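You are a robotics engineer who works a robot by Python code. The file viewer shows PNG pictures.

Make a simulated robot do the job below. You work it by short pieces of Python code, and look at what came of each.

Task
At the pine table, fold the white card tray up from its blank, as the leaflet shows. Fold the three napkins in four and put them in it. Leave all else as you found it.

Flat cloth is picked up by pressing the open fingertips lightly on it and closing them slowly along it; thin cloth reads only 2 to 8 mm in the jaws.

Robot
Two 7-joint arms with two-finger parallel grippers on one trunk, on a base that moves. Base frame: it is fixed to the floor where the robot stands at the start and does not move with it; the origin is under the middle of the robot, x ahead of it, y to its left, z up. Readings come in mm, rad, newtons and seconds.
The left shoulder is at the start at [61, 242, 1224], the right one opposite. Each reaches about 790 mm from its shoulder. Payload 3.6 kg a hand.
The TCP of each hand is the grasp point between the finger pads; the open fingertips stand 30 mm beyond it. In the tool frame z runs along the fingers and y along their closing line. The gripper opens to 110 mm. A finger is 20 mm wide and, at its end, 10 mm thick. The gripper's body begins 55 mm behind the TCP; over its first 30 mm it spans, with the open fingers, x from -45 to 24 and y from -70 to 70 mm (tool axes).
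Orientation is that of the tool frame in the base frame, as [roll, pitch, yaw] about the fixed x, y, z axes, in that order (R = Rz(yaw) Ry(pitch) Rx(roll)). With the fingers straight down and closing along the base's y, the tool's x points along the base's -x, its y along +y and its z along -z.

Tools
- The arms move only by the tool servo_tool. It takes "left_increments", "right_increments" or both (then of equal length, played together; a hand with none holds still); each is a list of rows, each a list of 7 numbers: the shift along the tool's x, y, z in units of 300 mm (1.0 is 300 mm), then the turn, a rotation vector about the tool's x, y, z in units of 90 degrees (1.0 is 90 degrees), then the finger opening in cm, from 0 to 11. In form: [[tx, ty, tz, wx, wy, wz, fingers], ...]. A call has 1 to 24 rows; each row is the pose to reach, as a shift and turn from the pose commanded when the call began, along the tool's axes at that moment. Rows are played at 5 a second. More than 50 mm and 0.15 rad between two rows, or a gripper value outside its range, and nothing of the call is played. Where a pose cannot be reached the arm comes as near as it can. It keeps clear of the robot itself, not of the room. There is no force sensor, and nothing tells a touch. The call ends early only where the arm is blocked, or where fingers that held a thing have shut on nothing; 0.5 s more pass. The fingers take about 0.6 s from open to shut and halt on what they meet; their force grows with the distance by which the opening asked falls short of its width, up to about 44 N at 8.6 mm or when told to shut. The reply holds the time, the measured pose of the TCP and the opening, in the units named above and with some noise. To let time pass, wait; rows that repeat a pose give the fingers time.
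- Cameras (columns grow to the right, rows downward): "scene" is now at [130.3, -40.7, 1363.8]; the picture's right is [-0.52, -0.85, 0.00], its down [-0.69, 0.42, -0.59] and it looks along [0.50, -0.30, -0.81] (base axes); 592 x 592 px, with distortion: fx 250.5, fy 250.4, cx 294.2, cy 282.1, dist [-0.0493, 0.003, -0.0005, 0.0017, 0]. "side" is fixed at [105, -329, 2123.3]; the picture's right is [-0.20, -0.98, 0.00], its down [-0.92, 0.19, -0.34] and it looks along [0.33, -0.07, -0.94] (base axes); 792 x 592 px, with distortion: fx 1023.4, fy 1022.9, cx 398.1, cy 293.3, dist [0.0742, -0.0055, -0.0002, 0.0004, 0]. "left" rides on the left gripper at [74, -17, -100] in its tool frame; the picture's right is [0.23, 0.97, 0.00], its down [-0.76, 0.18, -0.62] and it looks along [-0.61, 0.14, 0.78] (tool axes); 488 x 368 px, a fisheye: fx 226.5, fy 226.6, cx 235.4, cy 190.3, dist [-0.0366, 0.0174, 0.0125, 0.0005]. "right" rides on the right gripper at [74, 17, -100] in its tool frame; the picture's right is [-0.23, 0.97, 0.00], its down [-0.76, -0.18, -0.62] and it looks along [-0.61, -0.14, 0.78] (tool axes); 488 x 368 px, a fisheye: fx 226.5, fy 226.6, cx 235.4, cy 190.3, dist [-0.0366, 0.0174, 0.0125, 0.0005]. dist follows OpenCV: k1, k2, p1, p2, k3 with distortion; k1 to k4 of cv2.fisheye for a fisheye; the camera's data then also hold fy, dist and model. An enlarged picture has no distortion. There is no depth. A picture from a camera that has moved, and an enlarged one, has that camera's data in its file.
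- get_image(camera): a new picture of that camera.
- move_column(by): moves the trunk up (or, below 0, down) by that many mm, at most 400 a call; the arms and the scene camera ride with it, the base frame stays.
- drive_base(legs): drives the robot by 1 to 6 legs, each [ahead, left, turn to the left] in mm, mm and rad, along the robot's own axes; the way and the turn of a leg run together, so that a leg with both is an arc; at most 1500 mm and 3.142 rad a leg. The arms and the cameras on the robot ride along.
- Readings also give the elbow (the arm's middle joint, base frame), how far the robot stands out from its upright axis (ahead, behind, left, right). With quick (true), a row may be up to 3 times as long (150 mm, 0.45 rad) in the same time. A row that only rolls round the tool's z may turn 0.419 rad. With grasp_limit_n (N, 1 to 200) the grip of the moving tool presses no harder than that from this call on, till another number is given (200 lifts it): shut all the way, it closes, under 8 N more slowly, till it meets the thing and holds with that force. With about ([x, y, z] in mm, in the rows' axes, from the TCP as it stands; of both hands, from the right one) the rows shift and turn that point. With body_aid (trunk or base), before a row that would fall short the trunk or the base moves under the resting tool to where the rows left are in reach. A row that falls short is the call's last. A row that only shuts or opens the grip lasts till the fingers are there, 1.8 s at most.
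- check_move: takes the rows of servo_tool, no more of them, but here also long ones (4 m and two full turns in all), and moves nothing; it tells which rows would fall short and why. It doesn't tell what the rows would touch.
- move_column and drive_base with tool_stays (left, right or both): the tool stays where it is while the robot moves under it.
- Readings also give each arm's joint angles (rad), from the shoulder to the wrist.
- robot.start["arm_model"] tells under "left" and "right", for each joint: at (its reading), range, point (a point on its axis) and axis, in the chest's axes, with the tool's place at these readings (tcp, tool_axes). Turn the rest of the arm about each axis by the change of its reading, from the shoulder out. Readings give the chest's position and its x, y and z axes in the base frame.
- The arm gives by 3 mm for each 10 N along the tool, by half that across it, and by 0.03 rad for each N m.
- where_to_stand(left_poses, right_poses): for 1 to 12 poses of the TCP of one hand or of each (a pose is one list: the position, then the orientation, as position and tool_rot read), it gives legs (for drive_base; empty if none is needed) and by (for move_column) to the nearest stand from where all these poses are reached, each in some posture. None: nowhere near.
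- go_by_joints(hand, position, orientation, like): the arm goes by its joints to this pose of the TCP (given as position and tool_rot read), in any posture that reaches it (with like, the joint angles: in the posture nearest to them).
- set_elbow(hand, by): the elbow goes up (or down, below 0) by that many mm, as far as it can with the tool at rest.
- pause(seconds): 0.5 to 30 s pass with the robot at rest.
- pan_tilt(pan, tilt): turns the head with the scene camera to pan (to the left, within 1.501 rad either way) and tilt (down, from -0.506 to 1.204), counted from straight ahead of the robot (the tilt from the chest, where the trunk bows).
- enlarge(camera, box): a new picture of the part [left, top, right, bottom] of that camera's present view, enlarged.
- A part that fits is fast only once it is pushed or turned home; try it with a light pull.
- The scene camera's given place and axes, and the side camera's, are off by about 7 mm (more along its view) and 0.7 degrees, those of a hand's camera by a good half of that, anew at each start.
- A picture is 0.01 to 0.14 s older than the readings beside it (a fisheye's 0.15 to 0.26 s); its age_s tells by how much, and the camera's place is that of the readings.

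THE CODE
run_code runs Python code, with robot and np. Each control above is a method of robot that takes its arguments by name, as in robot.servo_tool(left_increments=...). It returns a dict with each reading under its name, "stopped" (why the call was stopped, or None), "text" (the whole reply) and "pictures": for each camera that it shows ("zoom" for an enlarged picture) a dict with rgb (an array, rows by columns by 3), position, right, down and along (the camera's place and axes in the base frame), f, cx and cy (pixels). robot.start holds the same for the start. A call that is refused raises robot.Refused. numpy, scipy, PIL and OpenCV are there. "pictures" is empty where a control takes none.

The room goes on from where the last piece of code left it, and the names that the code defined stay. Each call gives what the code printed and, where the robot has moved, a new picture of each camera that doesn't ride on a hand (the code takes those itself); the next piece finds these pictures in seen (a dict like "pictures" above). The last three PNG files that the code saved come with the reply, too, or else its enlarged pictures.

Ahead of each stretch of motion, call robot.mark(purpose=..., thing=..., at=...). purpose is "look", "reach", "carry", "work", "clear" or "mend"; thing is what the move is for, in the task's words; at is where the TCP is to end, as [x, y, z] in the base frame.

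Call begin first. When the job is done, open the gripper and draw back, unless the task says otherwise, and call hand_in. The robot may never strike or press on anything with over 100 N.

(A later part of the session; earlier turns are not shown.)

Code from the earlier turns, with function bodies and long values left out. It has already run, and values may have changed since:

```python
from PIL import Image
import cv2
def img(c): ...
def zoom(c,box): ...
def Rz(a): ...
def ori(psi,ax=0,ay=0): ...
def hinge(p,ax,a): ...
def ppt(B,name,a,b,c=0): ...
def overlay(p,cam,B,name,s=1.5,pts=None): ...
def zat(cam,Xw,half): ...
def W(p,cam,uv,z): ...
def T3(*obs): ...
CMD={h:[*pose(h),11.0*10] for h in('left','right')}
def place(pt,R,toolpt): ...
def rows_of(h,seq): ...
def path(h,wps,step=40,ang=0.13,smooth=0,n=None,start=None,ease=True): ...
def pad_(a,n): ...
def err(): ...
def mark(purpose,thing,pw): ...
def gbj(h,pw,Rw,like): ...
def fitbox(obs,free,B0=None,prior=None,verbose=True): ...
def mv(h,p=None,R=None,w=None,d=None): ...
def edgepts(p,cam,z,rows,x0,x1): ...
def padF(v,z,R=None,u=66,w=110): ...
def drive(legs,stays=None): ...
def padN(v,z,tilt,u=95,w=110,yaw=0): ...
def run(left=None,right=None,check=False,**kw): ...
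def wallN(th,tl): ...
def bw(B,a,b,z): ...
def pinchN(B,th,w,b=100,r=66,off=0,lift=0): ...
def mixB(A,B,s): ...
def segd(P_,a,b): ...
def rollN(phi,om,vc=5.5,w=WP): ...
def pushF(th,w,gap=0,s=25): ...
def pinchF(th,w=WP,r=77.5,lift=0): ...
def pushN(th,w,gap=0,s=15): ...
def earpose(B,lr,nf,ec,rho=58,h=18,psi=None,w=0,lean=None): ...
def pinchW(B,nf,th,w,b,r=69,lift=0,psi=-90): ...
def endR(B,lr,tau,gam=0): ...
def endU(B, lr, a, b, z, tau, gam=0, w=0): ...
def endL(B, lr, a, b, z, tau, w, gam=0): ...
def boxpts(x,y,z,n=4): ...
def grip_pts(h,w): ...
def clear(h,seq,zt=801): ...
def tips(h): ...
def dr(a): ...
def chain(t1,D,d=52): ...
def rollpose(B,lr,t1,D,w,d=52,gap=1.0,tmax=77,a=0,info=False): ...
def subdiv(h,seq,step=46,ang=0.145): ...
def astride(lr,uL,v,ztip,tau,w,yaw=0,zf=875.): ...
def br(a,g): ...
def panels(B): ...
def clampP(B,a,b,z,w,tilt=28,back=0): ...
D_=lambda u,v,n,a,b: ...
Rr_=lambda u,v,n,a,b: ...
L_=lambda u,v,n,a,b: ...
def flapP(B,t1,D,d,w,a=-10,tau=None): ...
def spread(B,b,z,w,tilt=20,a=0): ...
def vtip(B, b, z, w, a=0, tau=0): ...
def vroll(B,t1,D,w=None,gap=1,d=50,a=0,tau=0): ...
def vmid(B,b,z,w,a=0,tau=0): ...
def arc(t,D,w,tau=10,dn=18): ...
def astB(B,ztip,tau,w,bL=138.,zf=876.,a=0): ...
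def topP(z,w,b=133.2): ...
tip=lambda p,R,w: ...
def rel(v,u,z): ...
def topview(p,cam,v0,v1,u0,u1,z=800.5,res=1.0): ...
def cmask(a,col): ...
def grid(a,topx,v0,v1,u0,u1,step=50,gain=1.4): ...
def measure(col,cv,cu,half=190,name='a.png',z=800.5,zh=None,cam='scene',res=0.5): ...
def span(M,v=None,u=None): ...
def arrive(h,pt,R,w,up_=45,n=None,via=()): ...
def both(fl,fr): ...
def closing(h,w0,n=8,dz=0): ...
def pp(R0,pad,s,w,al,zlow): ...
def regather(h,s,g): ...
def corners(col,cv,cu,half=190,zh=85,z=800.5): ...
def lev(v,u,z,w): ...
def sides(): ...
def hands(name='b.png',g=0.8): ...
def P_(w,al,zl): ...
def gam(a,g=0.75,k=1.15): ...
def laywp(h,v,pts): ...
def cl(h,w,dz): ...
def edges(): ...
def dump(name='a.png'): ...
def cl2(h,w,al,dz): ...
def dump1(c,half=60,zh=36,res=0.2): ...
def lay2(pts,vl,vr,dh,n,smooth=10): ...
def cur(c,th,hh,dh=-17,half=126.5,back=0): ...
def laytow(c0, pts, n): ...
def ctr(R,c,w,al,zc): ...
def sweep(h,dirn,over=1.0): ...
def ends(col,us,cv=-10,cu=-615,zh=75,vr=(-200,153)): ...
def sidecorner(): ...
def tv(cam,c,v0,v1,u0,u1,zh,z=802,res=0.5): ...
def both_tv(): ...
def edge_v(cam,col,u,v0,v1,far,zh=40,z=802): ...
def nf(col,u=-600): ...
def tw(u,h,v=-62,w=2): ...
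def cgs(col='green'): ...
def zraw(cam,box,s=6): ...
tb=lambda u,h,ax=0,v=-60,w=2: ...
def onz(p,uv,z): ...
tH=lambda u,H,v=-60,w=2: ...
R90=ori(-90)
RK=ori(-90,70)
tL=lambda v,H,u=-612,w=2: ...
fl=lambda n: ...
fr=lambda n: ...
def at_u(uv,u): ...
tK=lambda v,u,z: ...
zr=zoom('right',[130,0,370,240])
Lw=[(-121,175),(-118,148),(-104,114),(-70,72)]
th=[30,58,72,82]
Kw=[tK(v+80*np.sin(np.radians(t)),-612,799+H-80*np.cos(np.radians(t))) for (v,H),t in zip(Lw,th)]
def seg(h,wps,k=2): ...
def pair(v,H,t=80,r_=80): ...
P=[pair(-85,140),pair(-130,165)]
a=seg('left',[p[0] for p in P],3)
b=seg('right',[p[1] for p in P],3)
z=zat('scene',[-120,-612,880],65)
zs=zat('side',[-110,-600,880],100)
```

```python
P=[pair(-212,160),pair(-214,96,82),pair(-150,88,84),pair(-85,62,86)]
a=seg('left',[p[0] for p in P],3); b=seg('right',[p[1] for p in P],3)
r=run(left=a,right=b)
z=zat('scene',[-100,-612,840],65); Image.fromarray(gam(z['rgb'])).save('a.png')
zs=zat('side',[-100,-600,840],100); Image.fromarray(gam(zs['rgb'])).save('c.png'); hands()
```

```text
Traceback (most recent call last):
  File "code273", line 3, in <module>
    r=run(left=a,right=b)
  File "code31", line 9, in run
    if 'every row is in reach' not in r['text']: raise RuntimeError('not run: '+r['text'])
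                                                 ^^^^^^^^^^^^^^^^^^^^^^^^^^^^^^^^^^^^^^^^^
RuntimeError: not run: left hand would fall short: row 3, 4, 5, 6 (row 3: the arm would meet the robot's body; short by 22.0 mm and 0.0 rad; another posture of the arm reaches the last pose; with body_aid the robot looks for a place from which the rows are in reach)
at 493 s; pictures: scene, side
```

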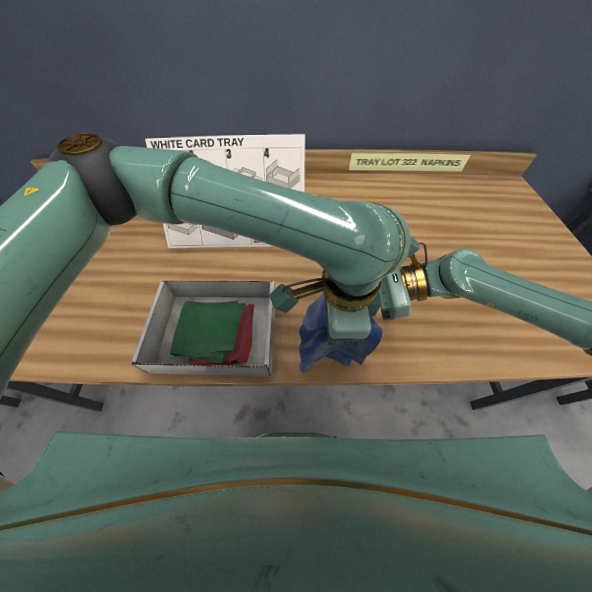

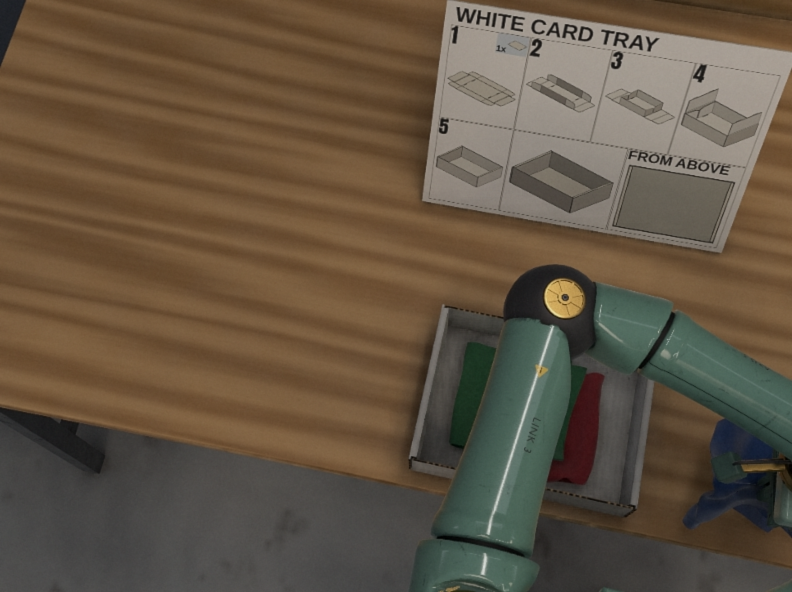

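```python
def pair(v,H,t=80,ay=0,r_=80): return tip([v,-612,804+H],ori(-90,0,ay),2),tK(v+r_*np.sin(np.radians(t)),-612,799+H-r_*np.cos(np.radians(t)))
P=[pair(-208,162,80,15),pair(-210,98,82,16),pair(-150,88,84,8),pair(-85,62,86,0)]
a=seg('left',[p[0] for p in P],3); b=seg('right',[p[1] for p in P],3)
r=run(left=a,right=b)
z=zat('scene',[-100,-612,840],65); Image.fromarray(gam(z['rgb'])).save('a.png')
zs=zat('side',[-100,-600,840],100); Image.fromarray(gam(zs['rgb'])).save('c.png'); hands()
```

```text
left [ -85.4 -611.2  895.6] err [-0.4  0.8 -0.4] [ 0.11  0.03 -0.08] w 2.6 q [ 1.43  0.02 -1.76  1.67  1.81 -1.7   0.65]
right [  -4.7 -639.6  866.3] err [0.5 0.6 0.6] [ 0.02 -0.13 -0.2 ] w 0.0 q [ 0.74  0.75 -1.14  1.53  2.52 -0.93  1.74]
at 496 s; pictures: scene, side, a.png, c.png, b.png
```

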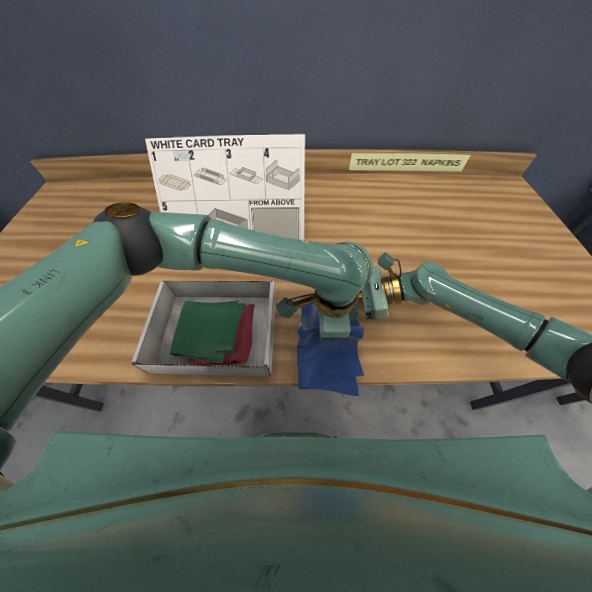

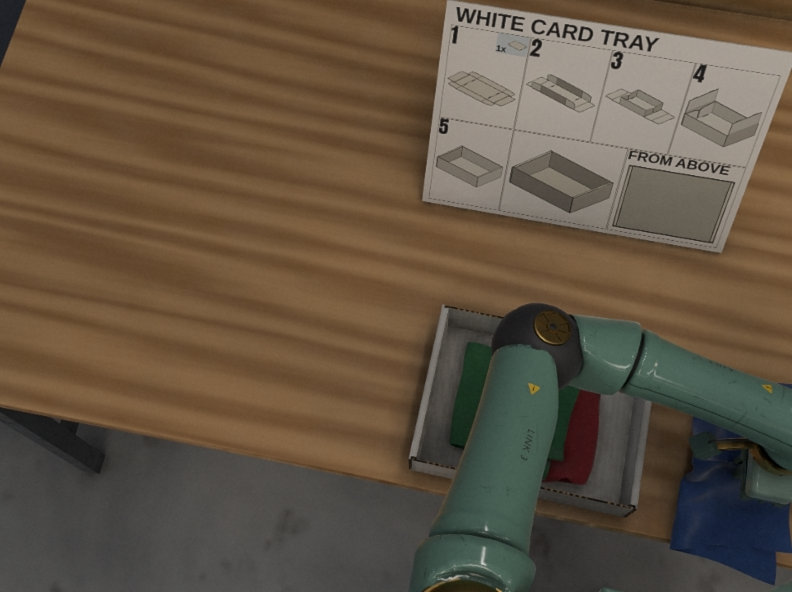

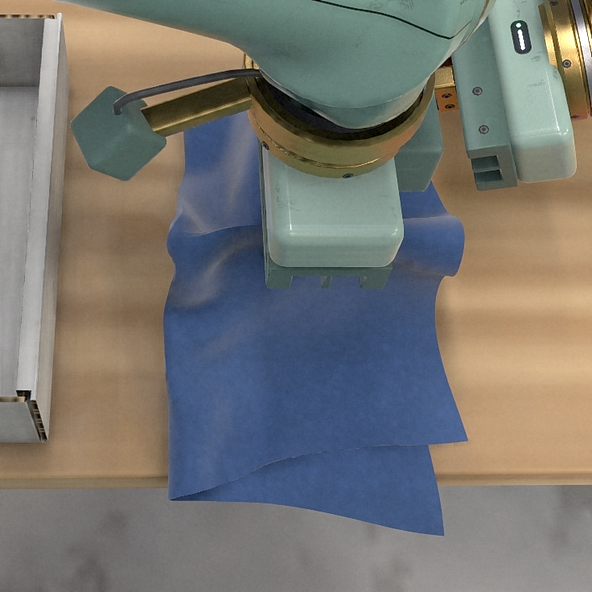

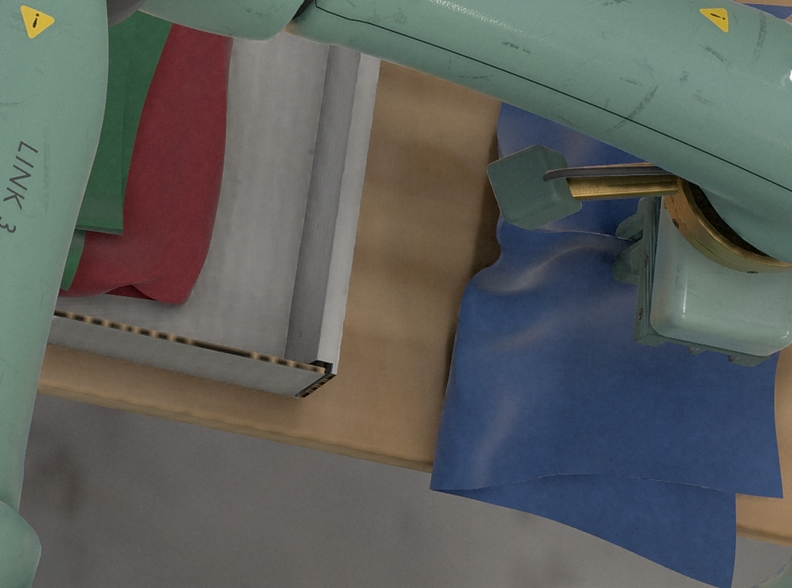

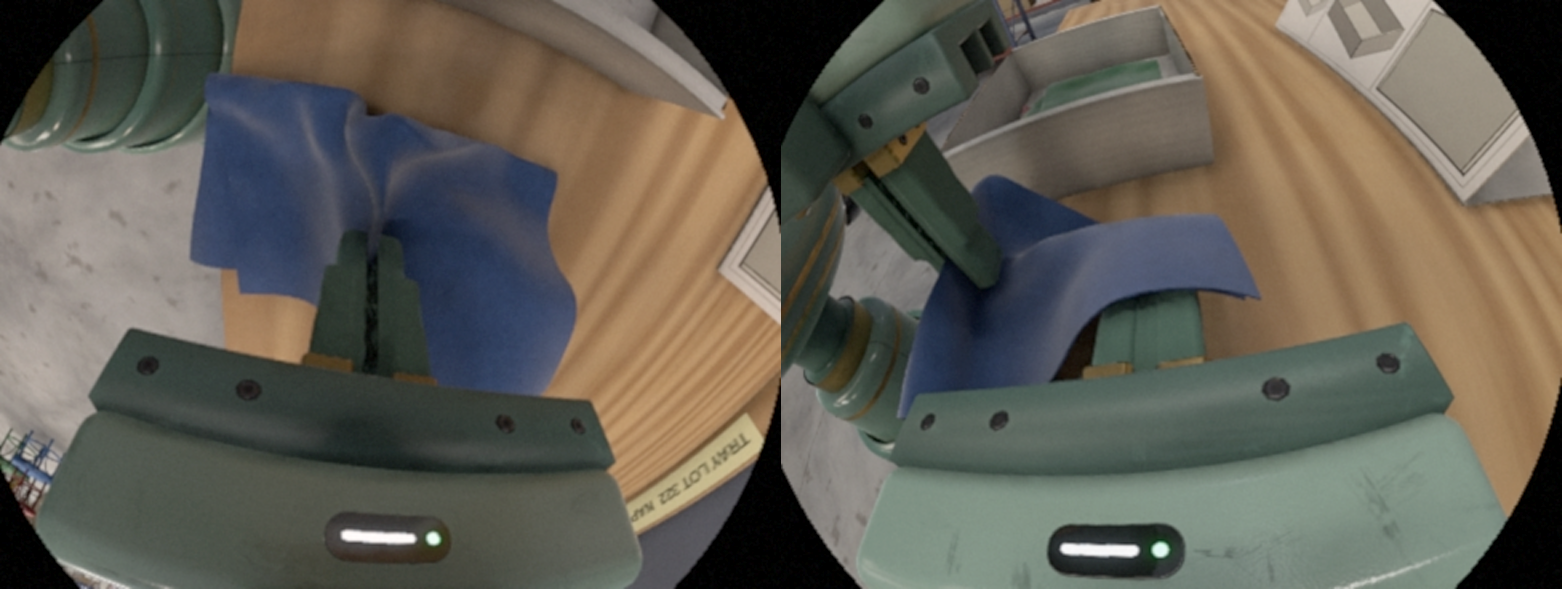

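```python
a=seg('left',[tL(-35,28),tL(-12,10)],3); b=seg('right',[tK(48,-612,838),tK(75,-612,830)],3)
b2=path('right',[tK(130,-618,826),tK(142,-700,850)],start=b[-1],step=25,smooth=12)
mark('mend','blue napkin',a[-1][0])
r=run(left=a,right=b+b2)
Image.fromarray(both_tv()).save('a.png'); hands()
```

```text
Traceback (most recent call last):
  File "code275", line 4, in <module>
    r=run(left=a,right=b+b2)
  File "code31", line 9, in run
    if 'every row is in reach' not in r['text']: raise RuntimeError('not run: '+r['text'])
                                                 ^^^^^^^^^^^^^^^^^^^^^^^^^^^^^^^^^^^^^^^^^
RuntimeError: not run: right hand would fall short: row 12, 13 (row 12: the arm is stretched; short by 20.0 mm and 0.0 rad; the last pose is in reach with the trunk moved by -100.0 mm; with body_aid the robot looks for a place from which the rows are in reach)
at 496 s; pictures: scene, side
```

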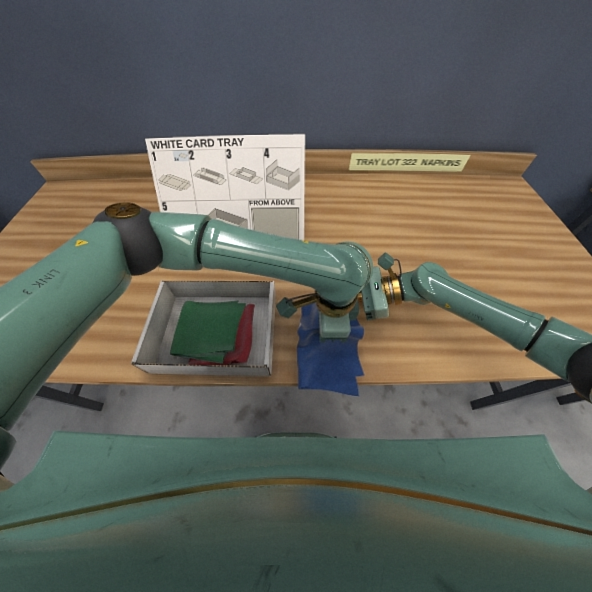

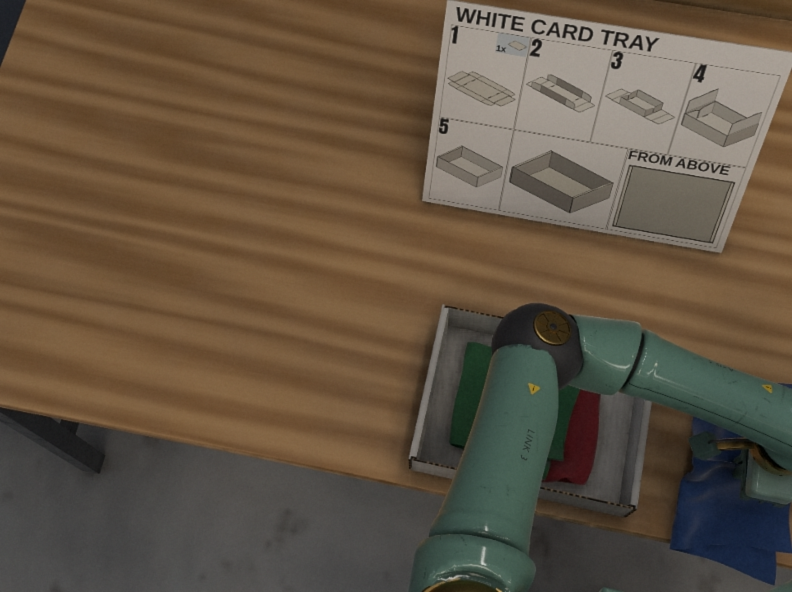

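```python
tK2=lambda v,u,z,yaw,ax=70: tip([v,u,z],Rz(yaw)@ori(-90,ax),0)
a=seg('left',[tL(-35,28),tL(-12,10)],3); b=seg('right',[tK(48,-612,838),tK(75,-612,830)],3)
b2=path('right',[tK2(128,-622,826,-10),tK2(130,-725,850,-18,62)],start=b[-1],step=25,smooth=12)
r=run(left=a,right=b+b2)
Image.fromarray(both_tv()).save('a.png'); hands()
```

```text
left [ -12.1 -611.6  844.2] err [-0.1  0.4  0.2] [0.11 0.03 0.09] w 2.6 q [ 1.32 -0.03 -1.72  1.3   1.73 -1.62  0.31]
right [ 121.8 -749.8  864.2] err [-0.1  0.4  0.1] [ 0.16 -0.04 -0.16] w 0.0 q [ 0.81  0.7  -0.91  1.15  2.41 -1.07  1.92]
at 499 s; pictures: scene, side, a.png, b.png
```

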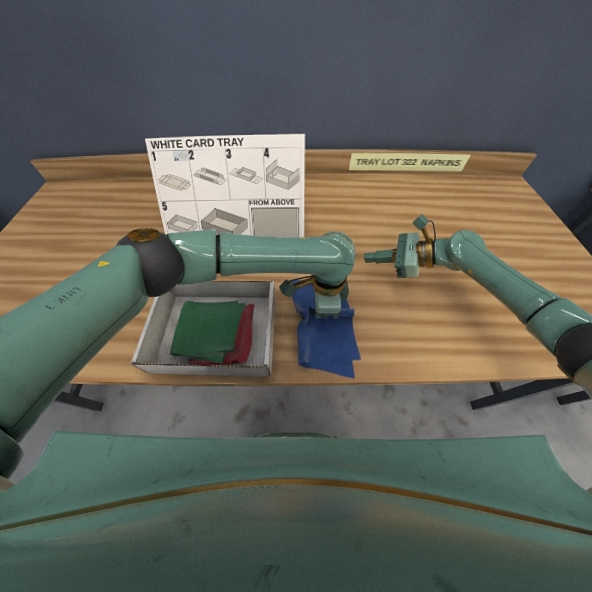

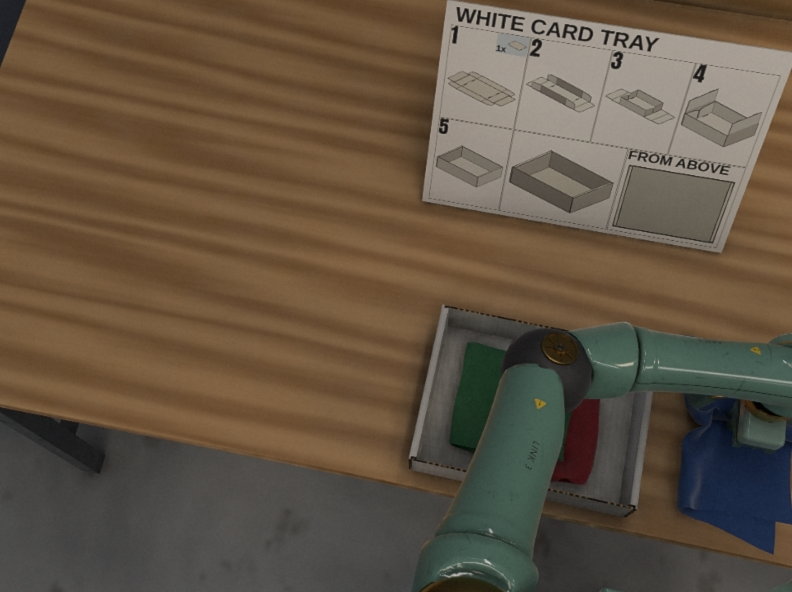

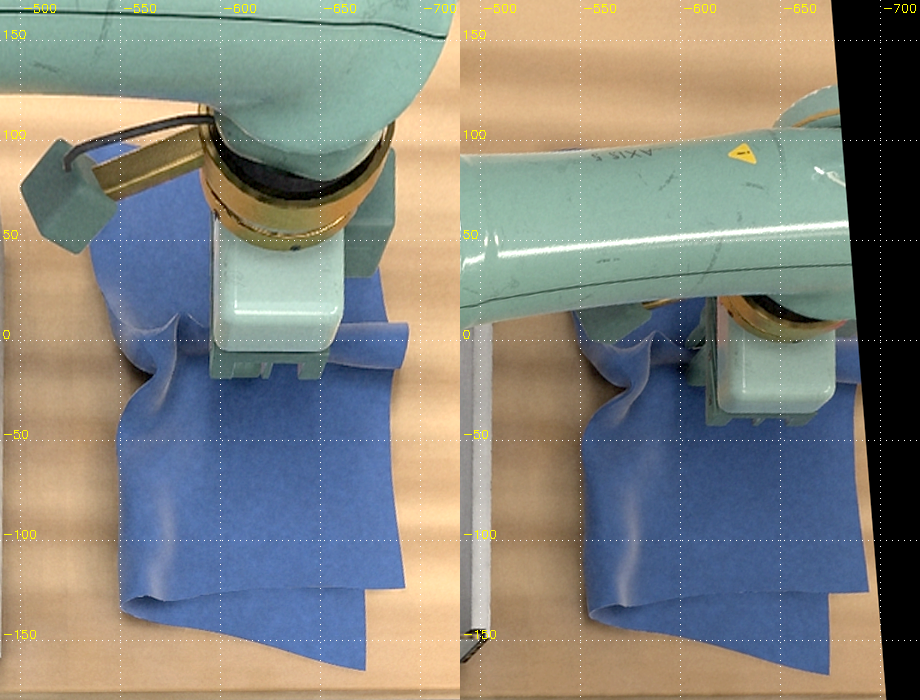

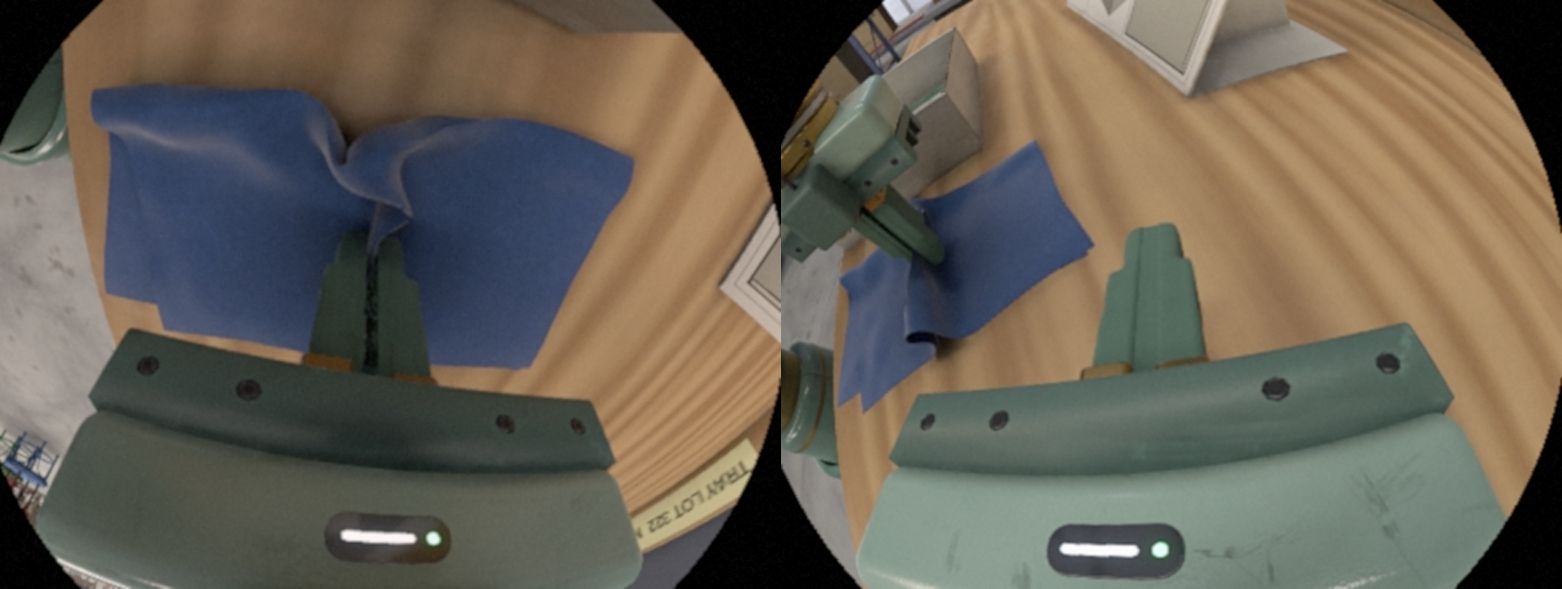

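```python
zc=805.6-2.7
a=[ctr(R90,np.array([-12,-612.]),2,0.0,zc+d) for d in (5,0)]
vn,vf=-13.,-11.
for dn,df in [(0,12),(0,8),(-8,0),(-8,0),(-8,0),(-8,0),(-8,0)]:
    vn+=dn; vf+=df; a.append(ctr(R90,np.array([(vn+vf)/2,-612.]),vf-vn,0.0,zc))
mark('mend','blue napkin',a[-1][0])
r=run(left=a,grasp_limit_n=20)
Image.fromarray(both_tv()).save('a.png'); hands()
```

```text
left [ -20.5 -612.   834.7] err [ 1.5 -0.   1.8] [-0.   -0.09 -0.14] w 61.7 q [ 1.3  -0.03 -1.73  1.32  1.69 -1.6   0.32]
right [ 121.9 -749.5  864. ] err [ 0.   0.7 -0.1] [ 0.25 -0.13 -0.15] w 0.0 q [ 0.81  0.69 -0.91  1.14  2.41 -1.07  1.92]
at 501 s; pictures: scene, side, a.png, b.png
```

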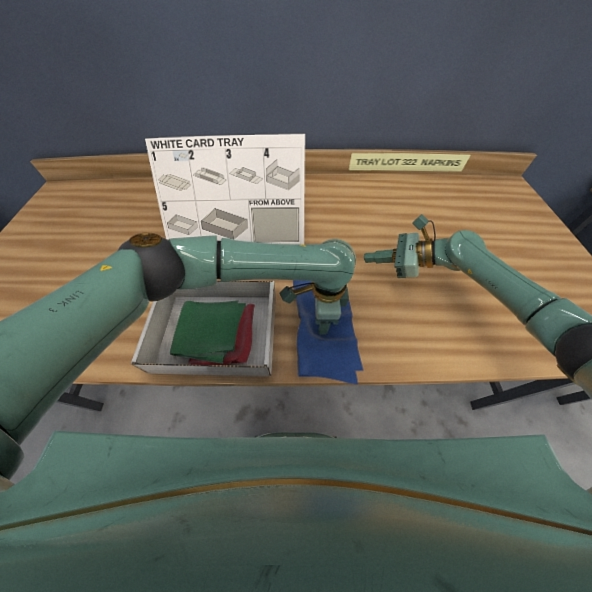

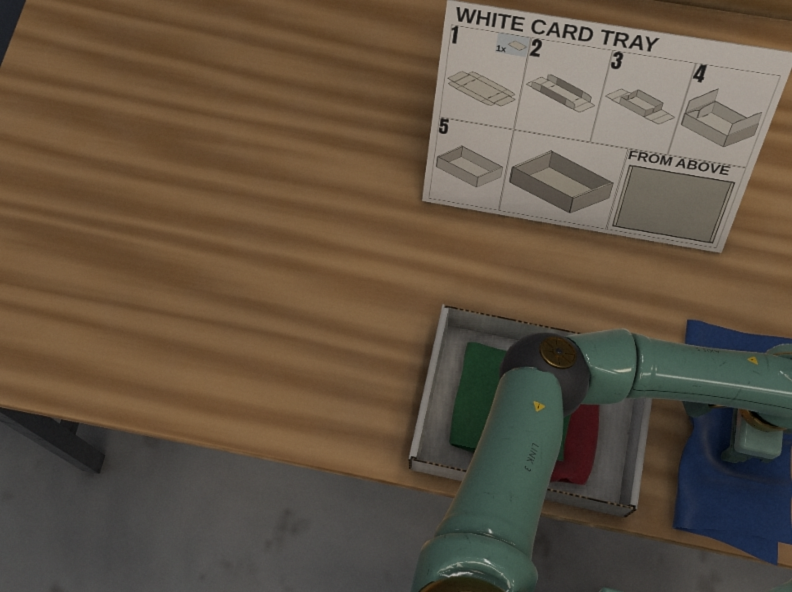

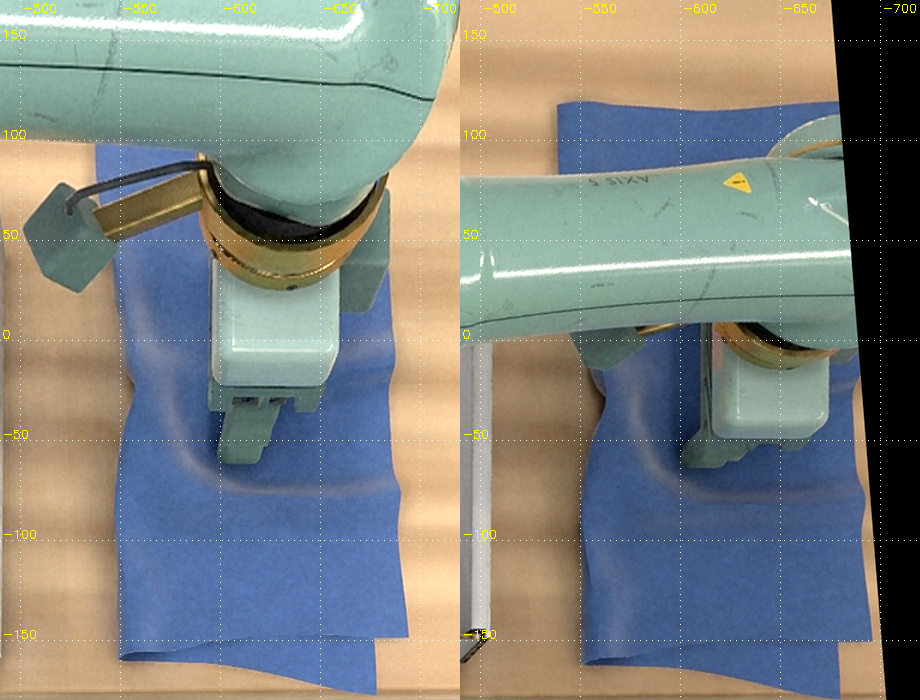

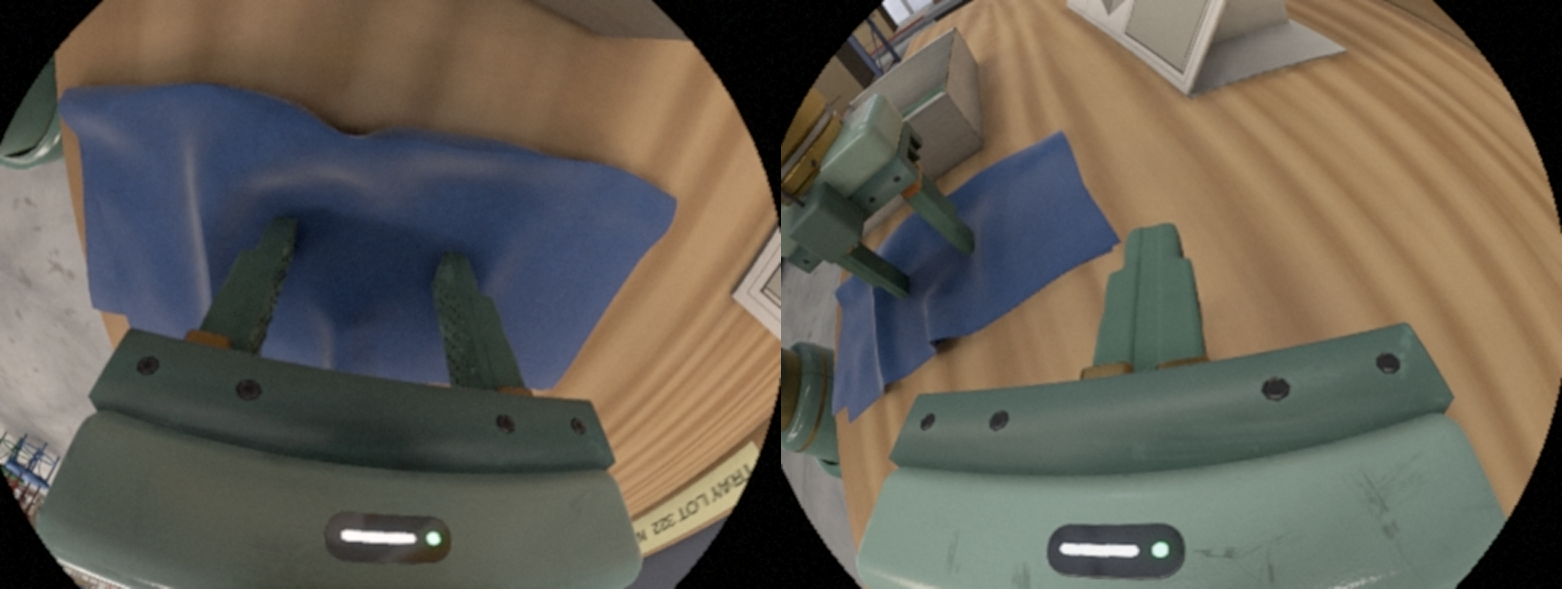

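```python
pl=CMD['left'][0]
lz=805.6+30
fl=lambda n:path('left',[(pl+[0,0,28],R90,55),(np.array([-120,-658,lz+28]),R90,0),(np.array([-126,-662,lz+6]),R90,0)],smooth=16,n=n)
fr=lambda n:path('right',[tK2(45,-668,845,-8,45),tK2(38,-662,813,-8,45)],smooth=15,n=n)
a,b=both(fl,fr)
a+=[(np.array([-126,-662,lz+d]),R90,0) for d in (0.5,-2.3)]; b+=[tK2(38,-662,zz,-8,45) for zz in (807,803.5)]
mark('mend','blue napkin',a[-1][0])
r=run(left=a,right=b)
Image.fromarray(both_tv()).save('a.png'); hands()
```

```text
left [-126.5 -661.9  834.6] err [-0.5  0.1  1.3] [ 0.11 -0.32 -0.08] w 25.7 q [ 1.28 -0.17 -1.84  1.49  1.66 -1.63  0.68]
right [  35.5 -681.7  825.3] err [0.4 1.3 0.6] [ 0.08 -0.08  0.01] w 0.0 q [ 0.86  0.76 -1.21  1.52  1.94 -0.92  2.31]
at 503 s; pictures: scene, side, a.png, b.png
```

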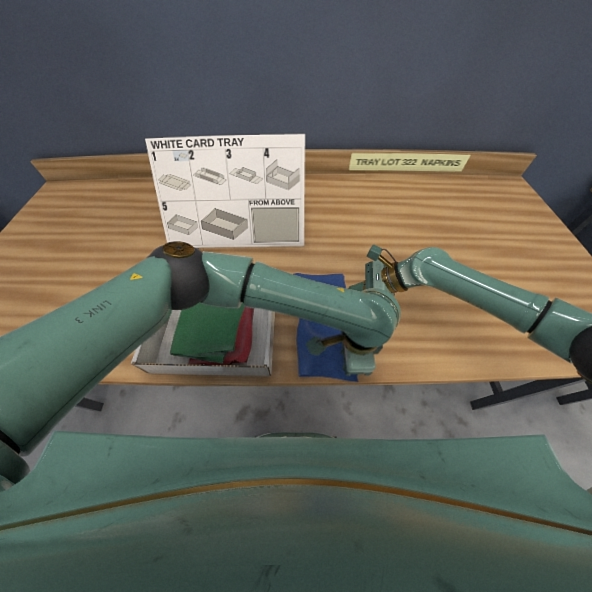

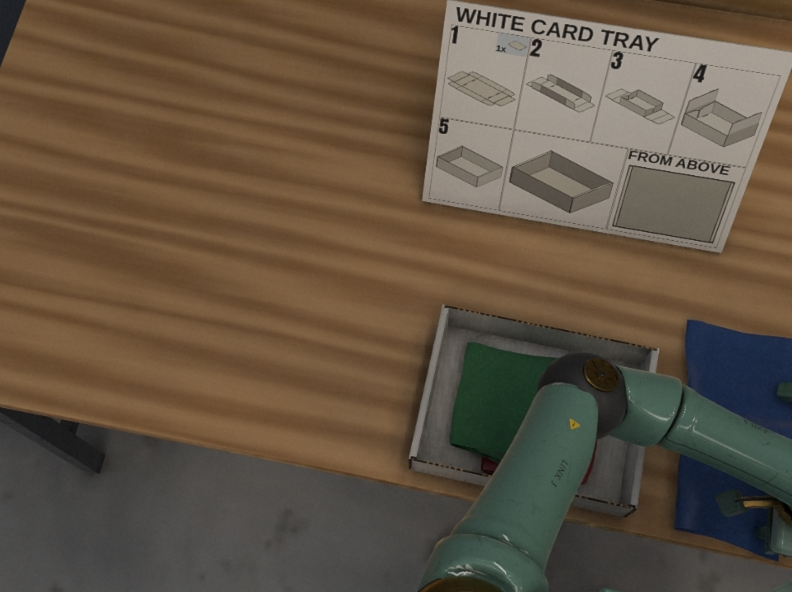

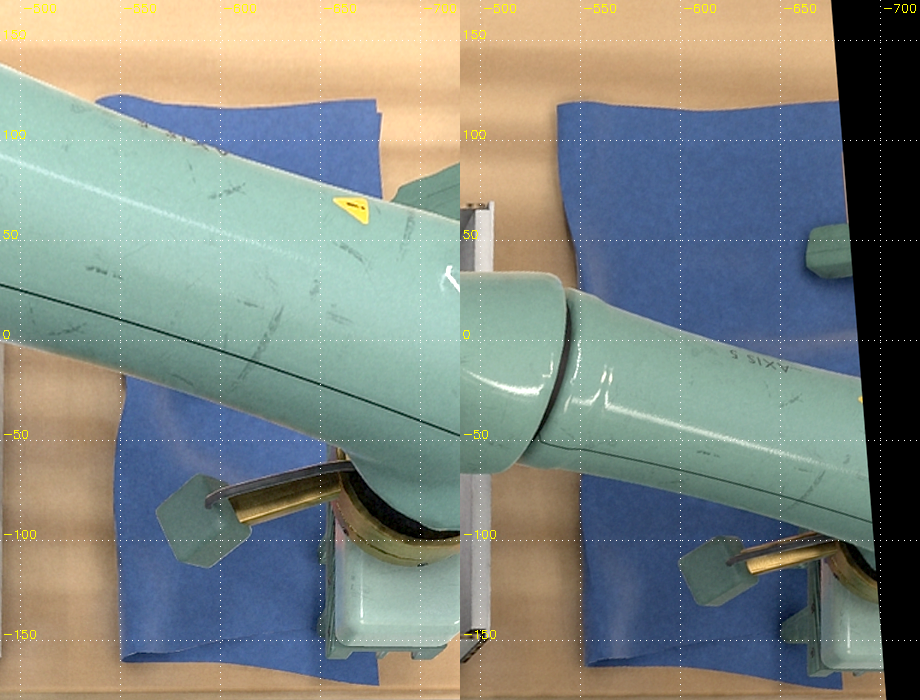

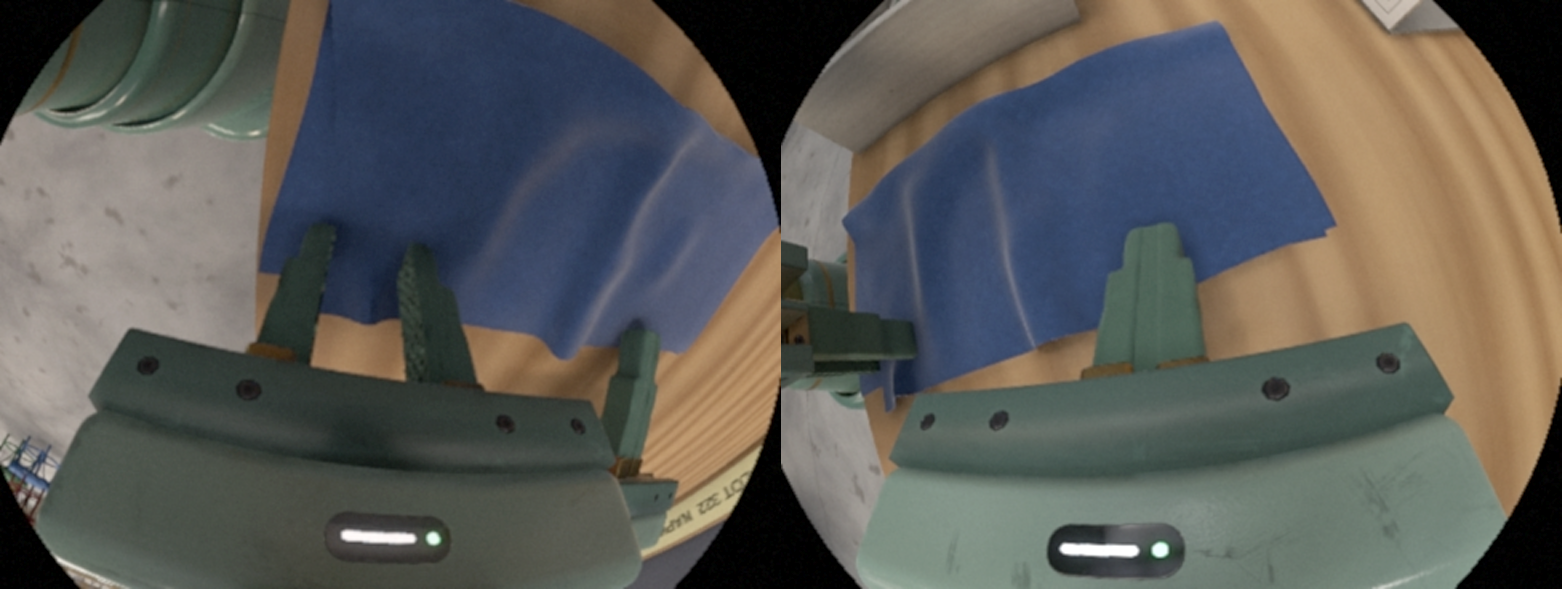

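```python
a=[(np.array([-126.5-28*s,-662+9*s,lz-2.3]),R90,26+6*min(1,2*s)) for s in (0,0.25,0.5,0.75,1)]
b=[tK2(38,-662,801.5,-8,45)]
mark('mend','blue napkin',a[-1][0])
r=run(left=a,right=b,grasp_limit_n=200)
Image.fromarray(both_tv()).save('a.png'); hands()
```

```text
left [-153.7 -652.9  834.4] err [0.8 0.1 1.1] [-0.17 -0.43 -0.08] w 32.0 q [ 1.28 -0.15 -1.87  1.61  1.63 -1.64  0.78]
right [  35.3 -682.6  825.3] err [0.3 0.4 2.6] [ 0.32 -0.03  0.09] w 0.0 q [ 0.86  0.76 -1.21  1.52  1.94 -0.92  2.31]
at 505 s; pictures: scene, side, a.png, b.png
```

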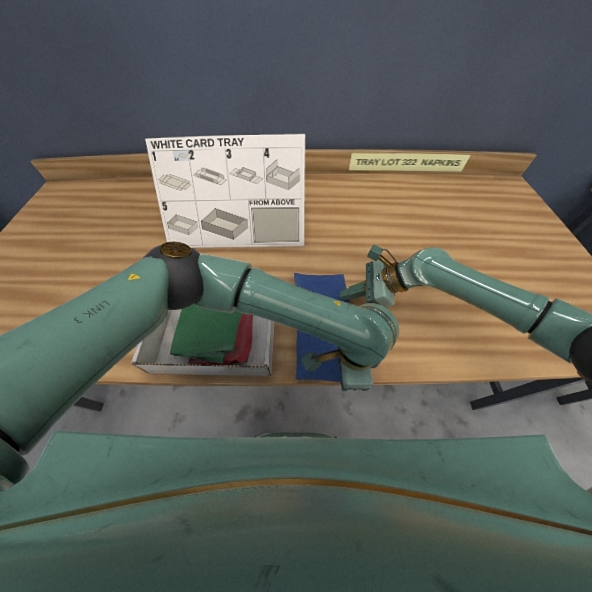

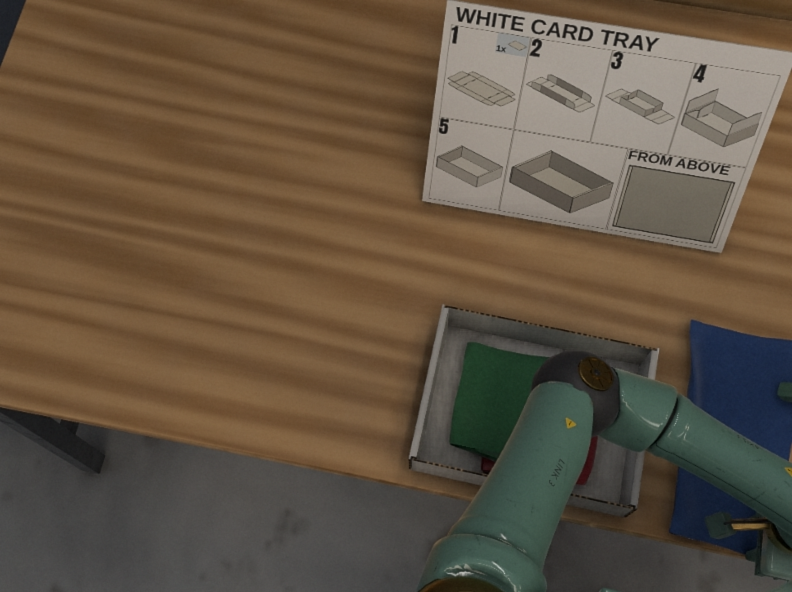

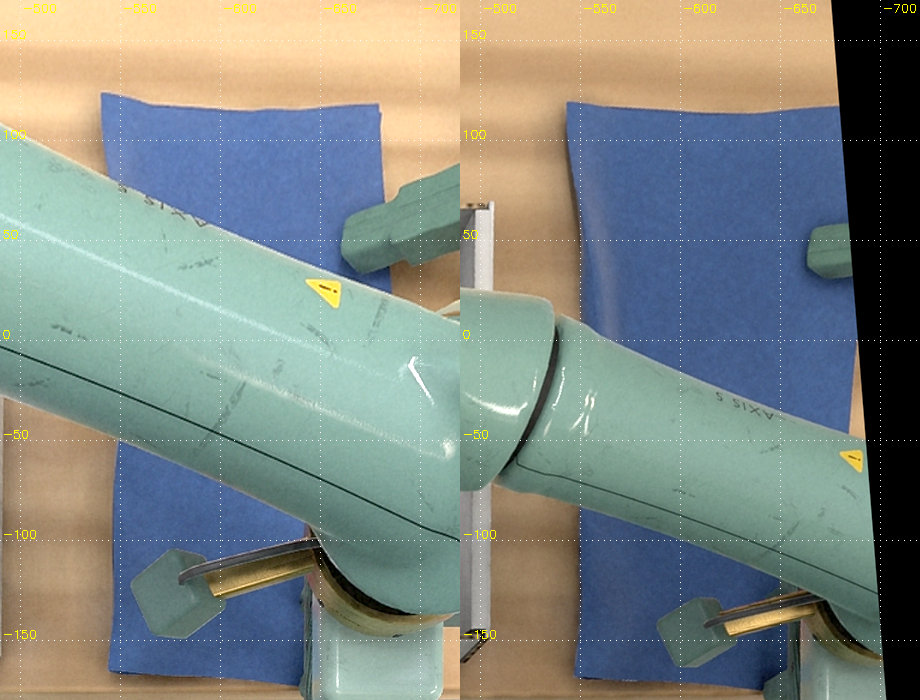

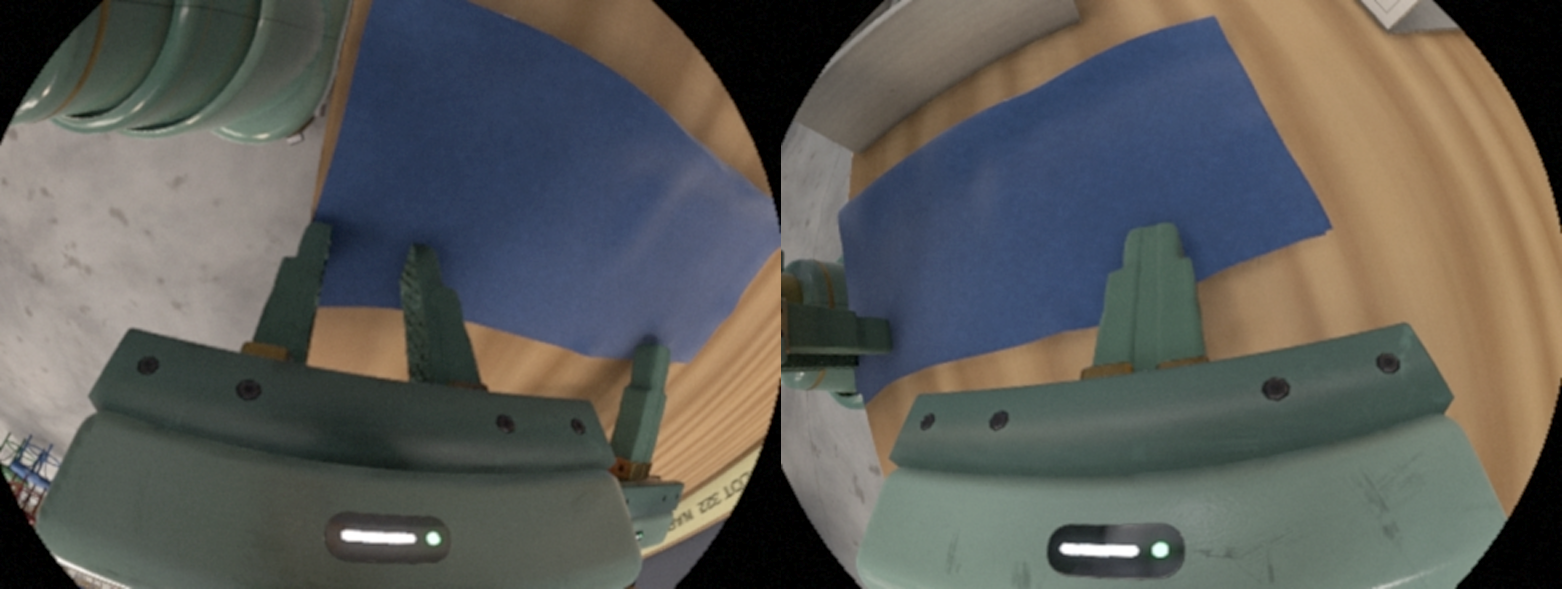

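```python
pl=CMD['left'][0]
fl=lambda n:path('left',[(pl+[0,0,30],R90,32),(np.array([-40,-562,lz+32]),R90,30),(np.array([-28,-553,lz+10]),R90,30)],smooth=18,n=n)
fr=lambda n:path('right',[tK2(38,-672,835,-8,45),tK2(-25,-765,850,0,62)],smooth=15,n=n)
a,b=both(fl,fr)
a+=[(np.array([-28,-553,lz+d]),R90,30) for d in (2,-2.5)]
mark('work','blue napkin',a[-1][0])
r=run(left=a,right=b)
for u in (-555,-570,-590,-610,-630,-650,-665): print(u,edge_v('side','blue',u,-195,-80,False),edge_v('scene','blue',u,-195,-80,False),edge_v('side','blue',u,70,148,True))
Image.fromarray(both_tv()).save('a.png'); hands()
```

```text
left [ -27.7 -552.9  834.8] err [0.3 0.1 1.7] [-0.17 -0.21 -0.08] w 29.0 q [ 1.32  0.17 -1.76  1.54  1.66 -1.58  0.35]
right [ -24.7 -791.2  864.3] err [0.3 0.3 0.2] [ 0.28 -0.18 -0.07] w 0.0 q [ 0.6   1.03 -0.95  1.52  2.63 -1.23  1.74]
-555 -166.5 -164.2 112.8
-570 -166.2 -164.0 111.5
-590 -166.5 -164.2 110.8
-610 -167.8 -166.0 110.0
-630 -171.0 -169.2 111.8
-650 -175.0 -173.2 114.0
-665 -177.5 -175.5 116.0
at 507 s; pictures: scene, side, a.png, b.png
```

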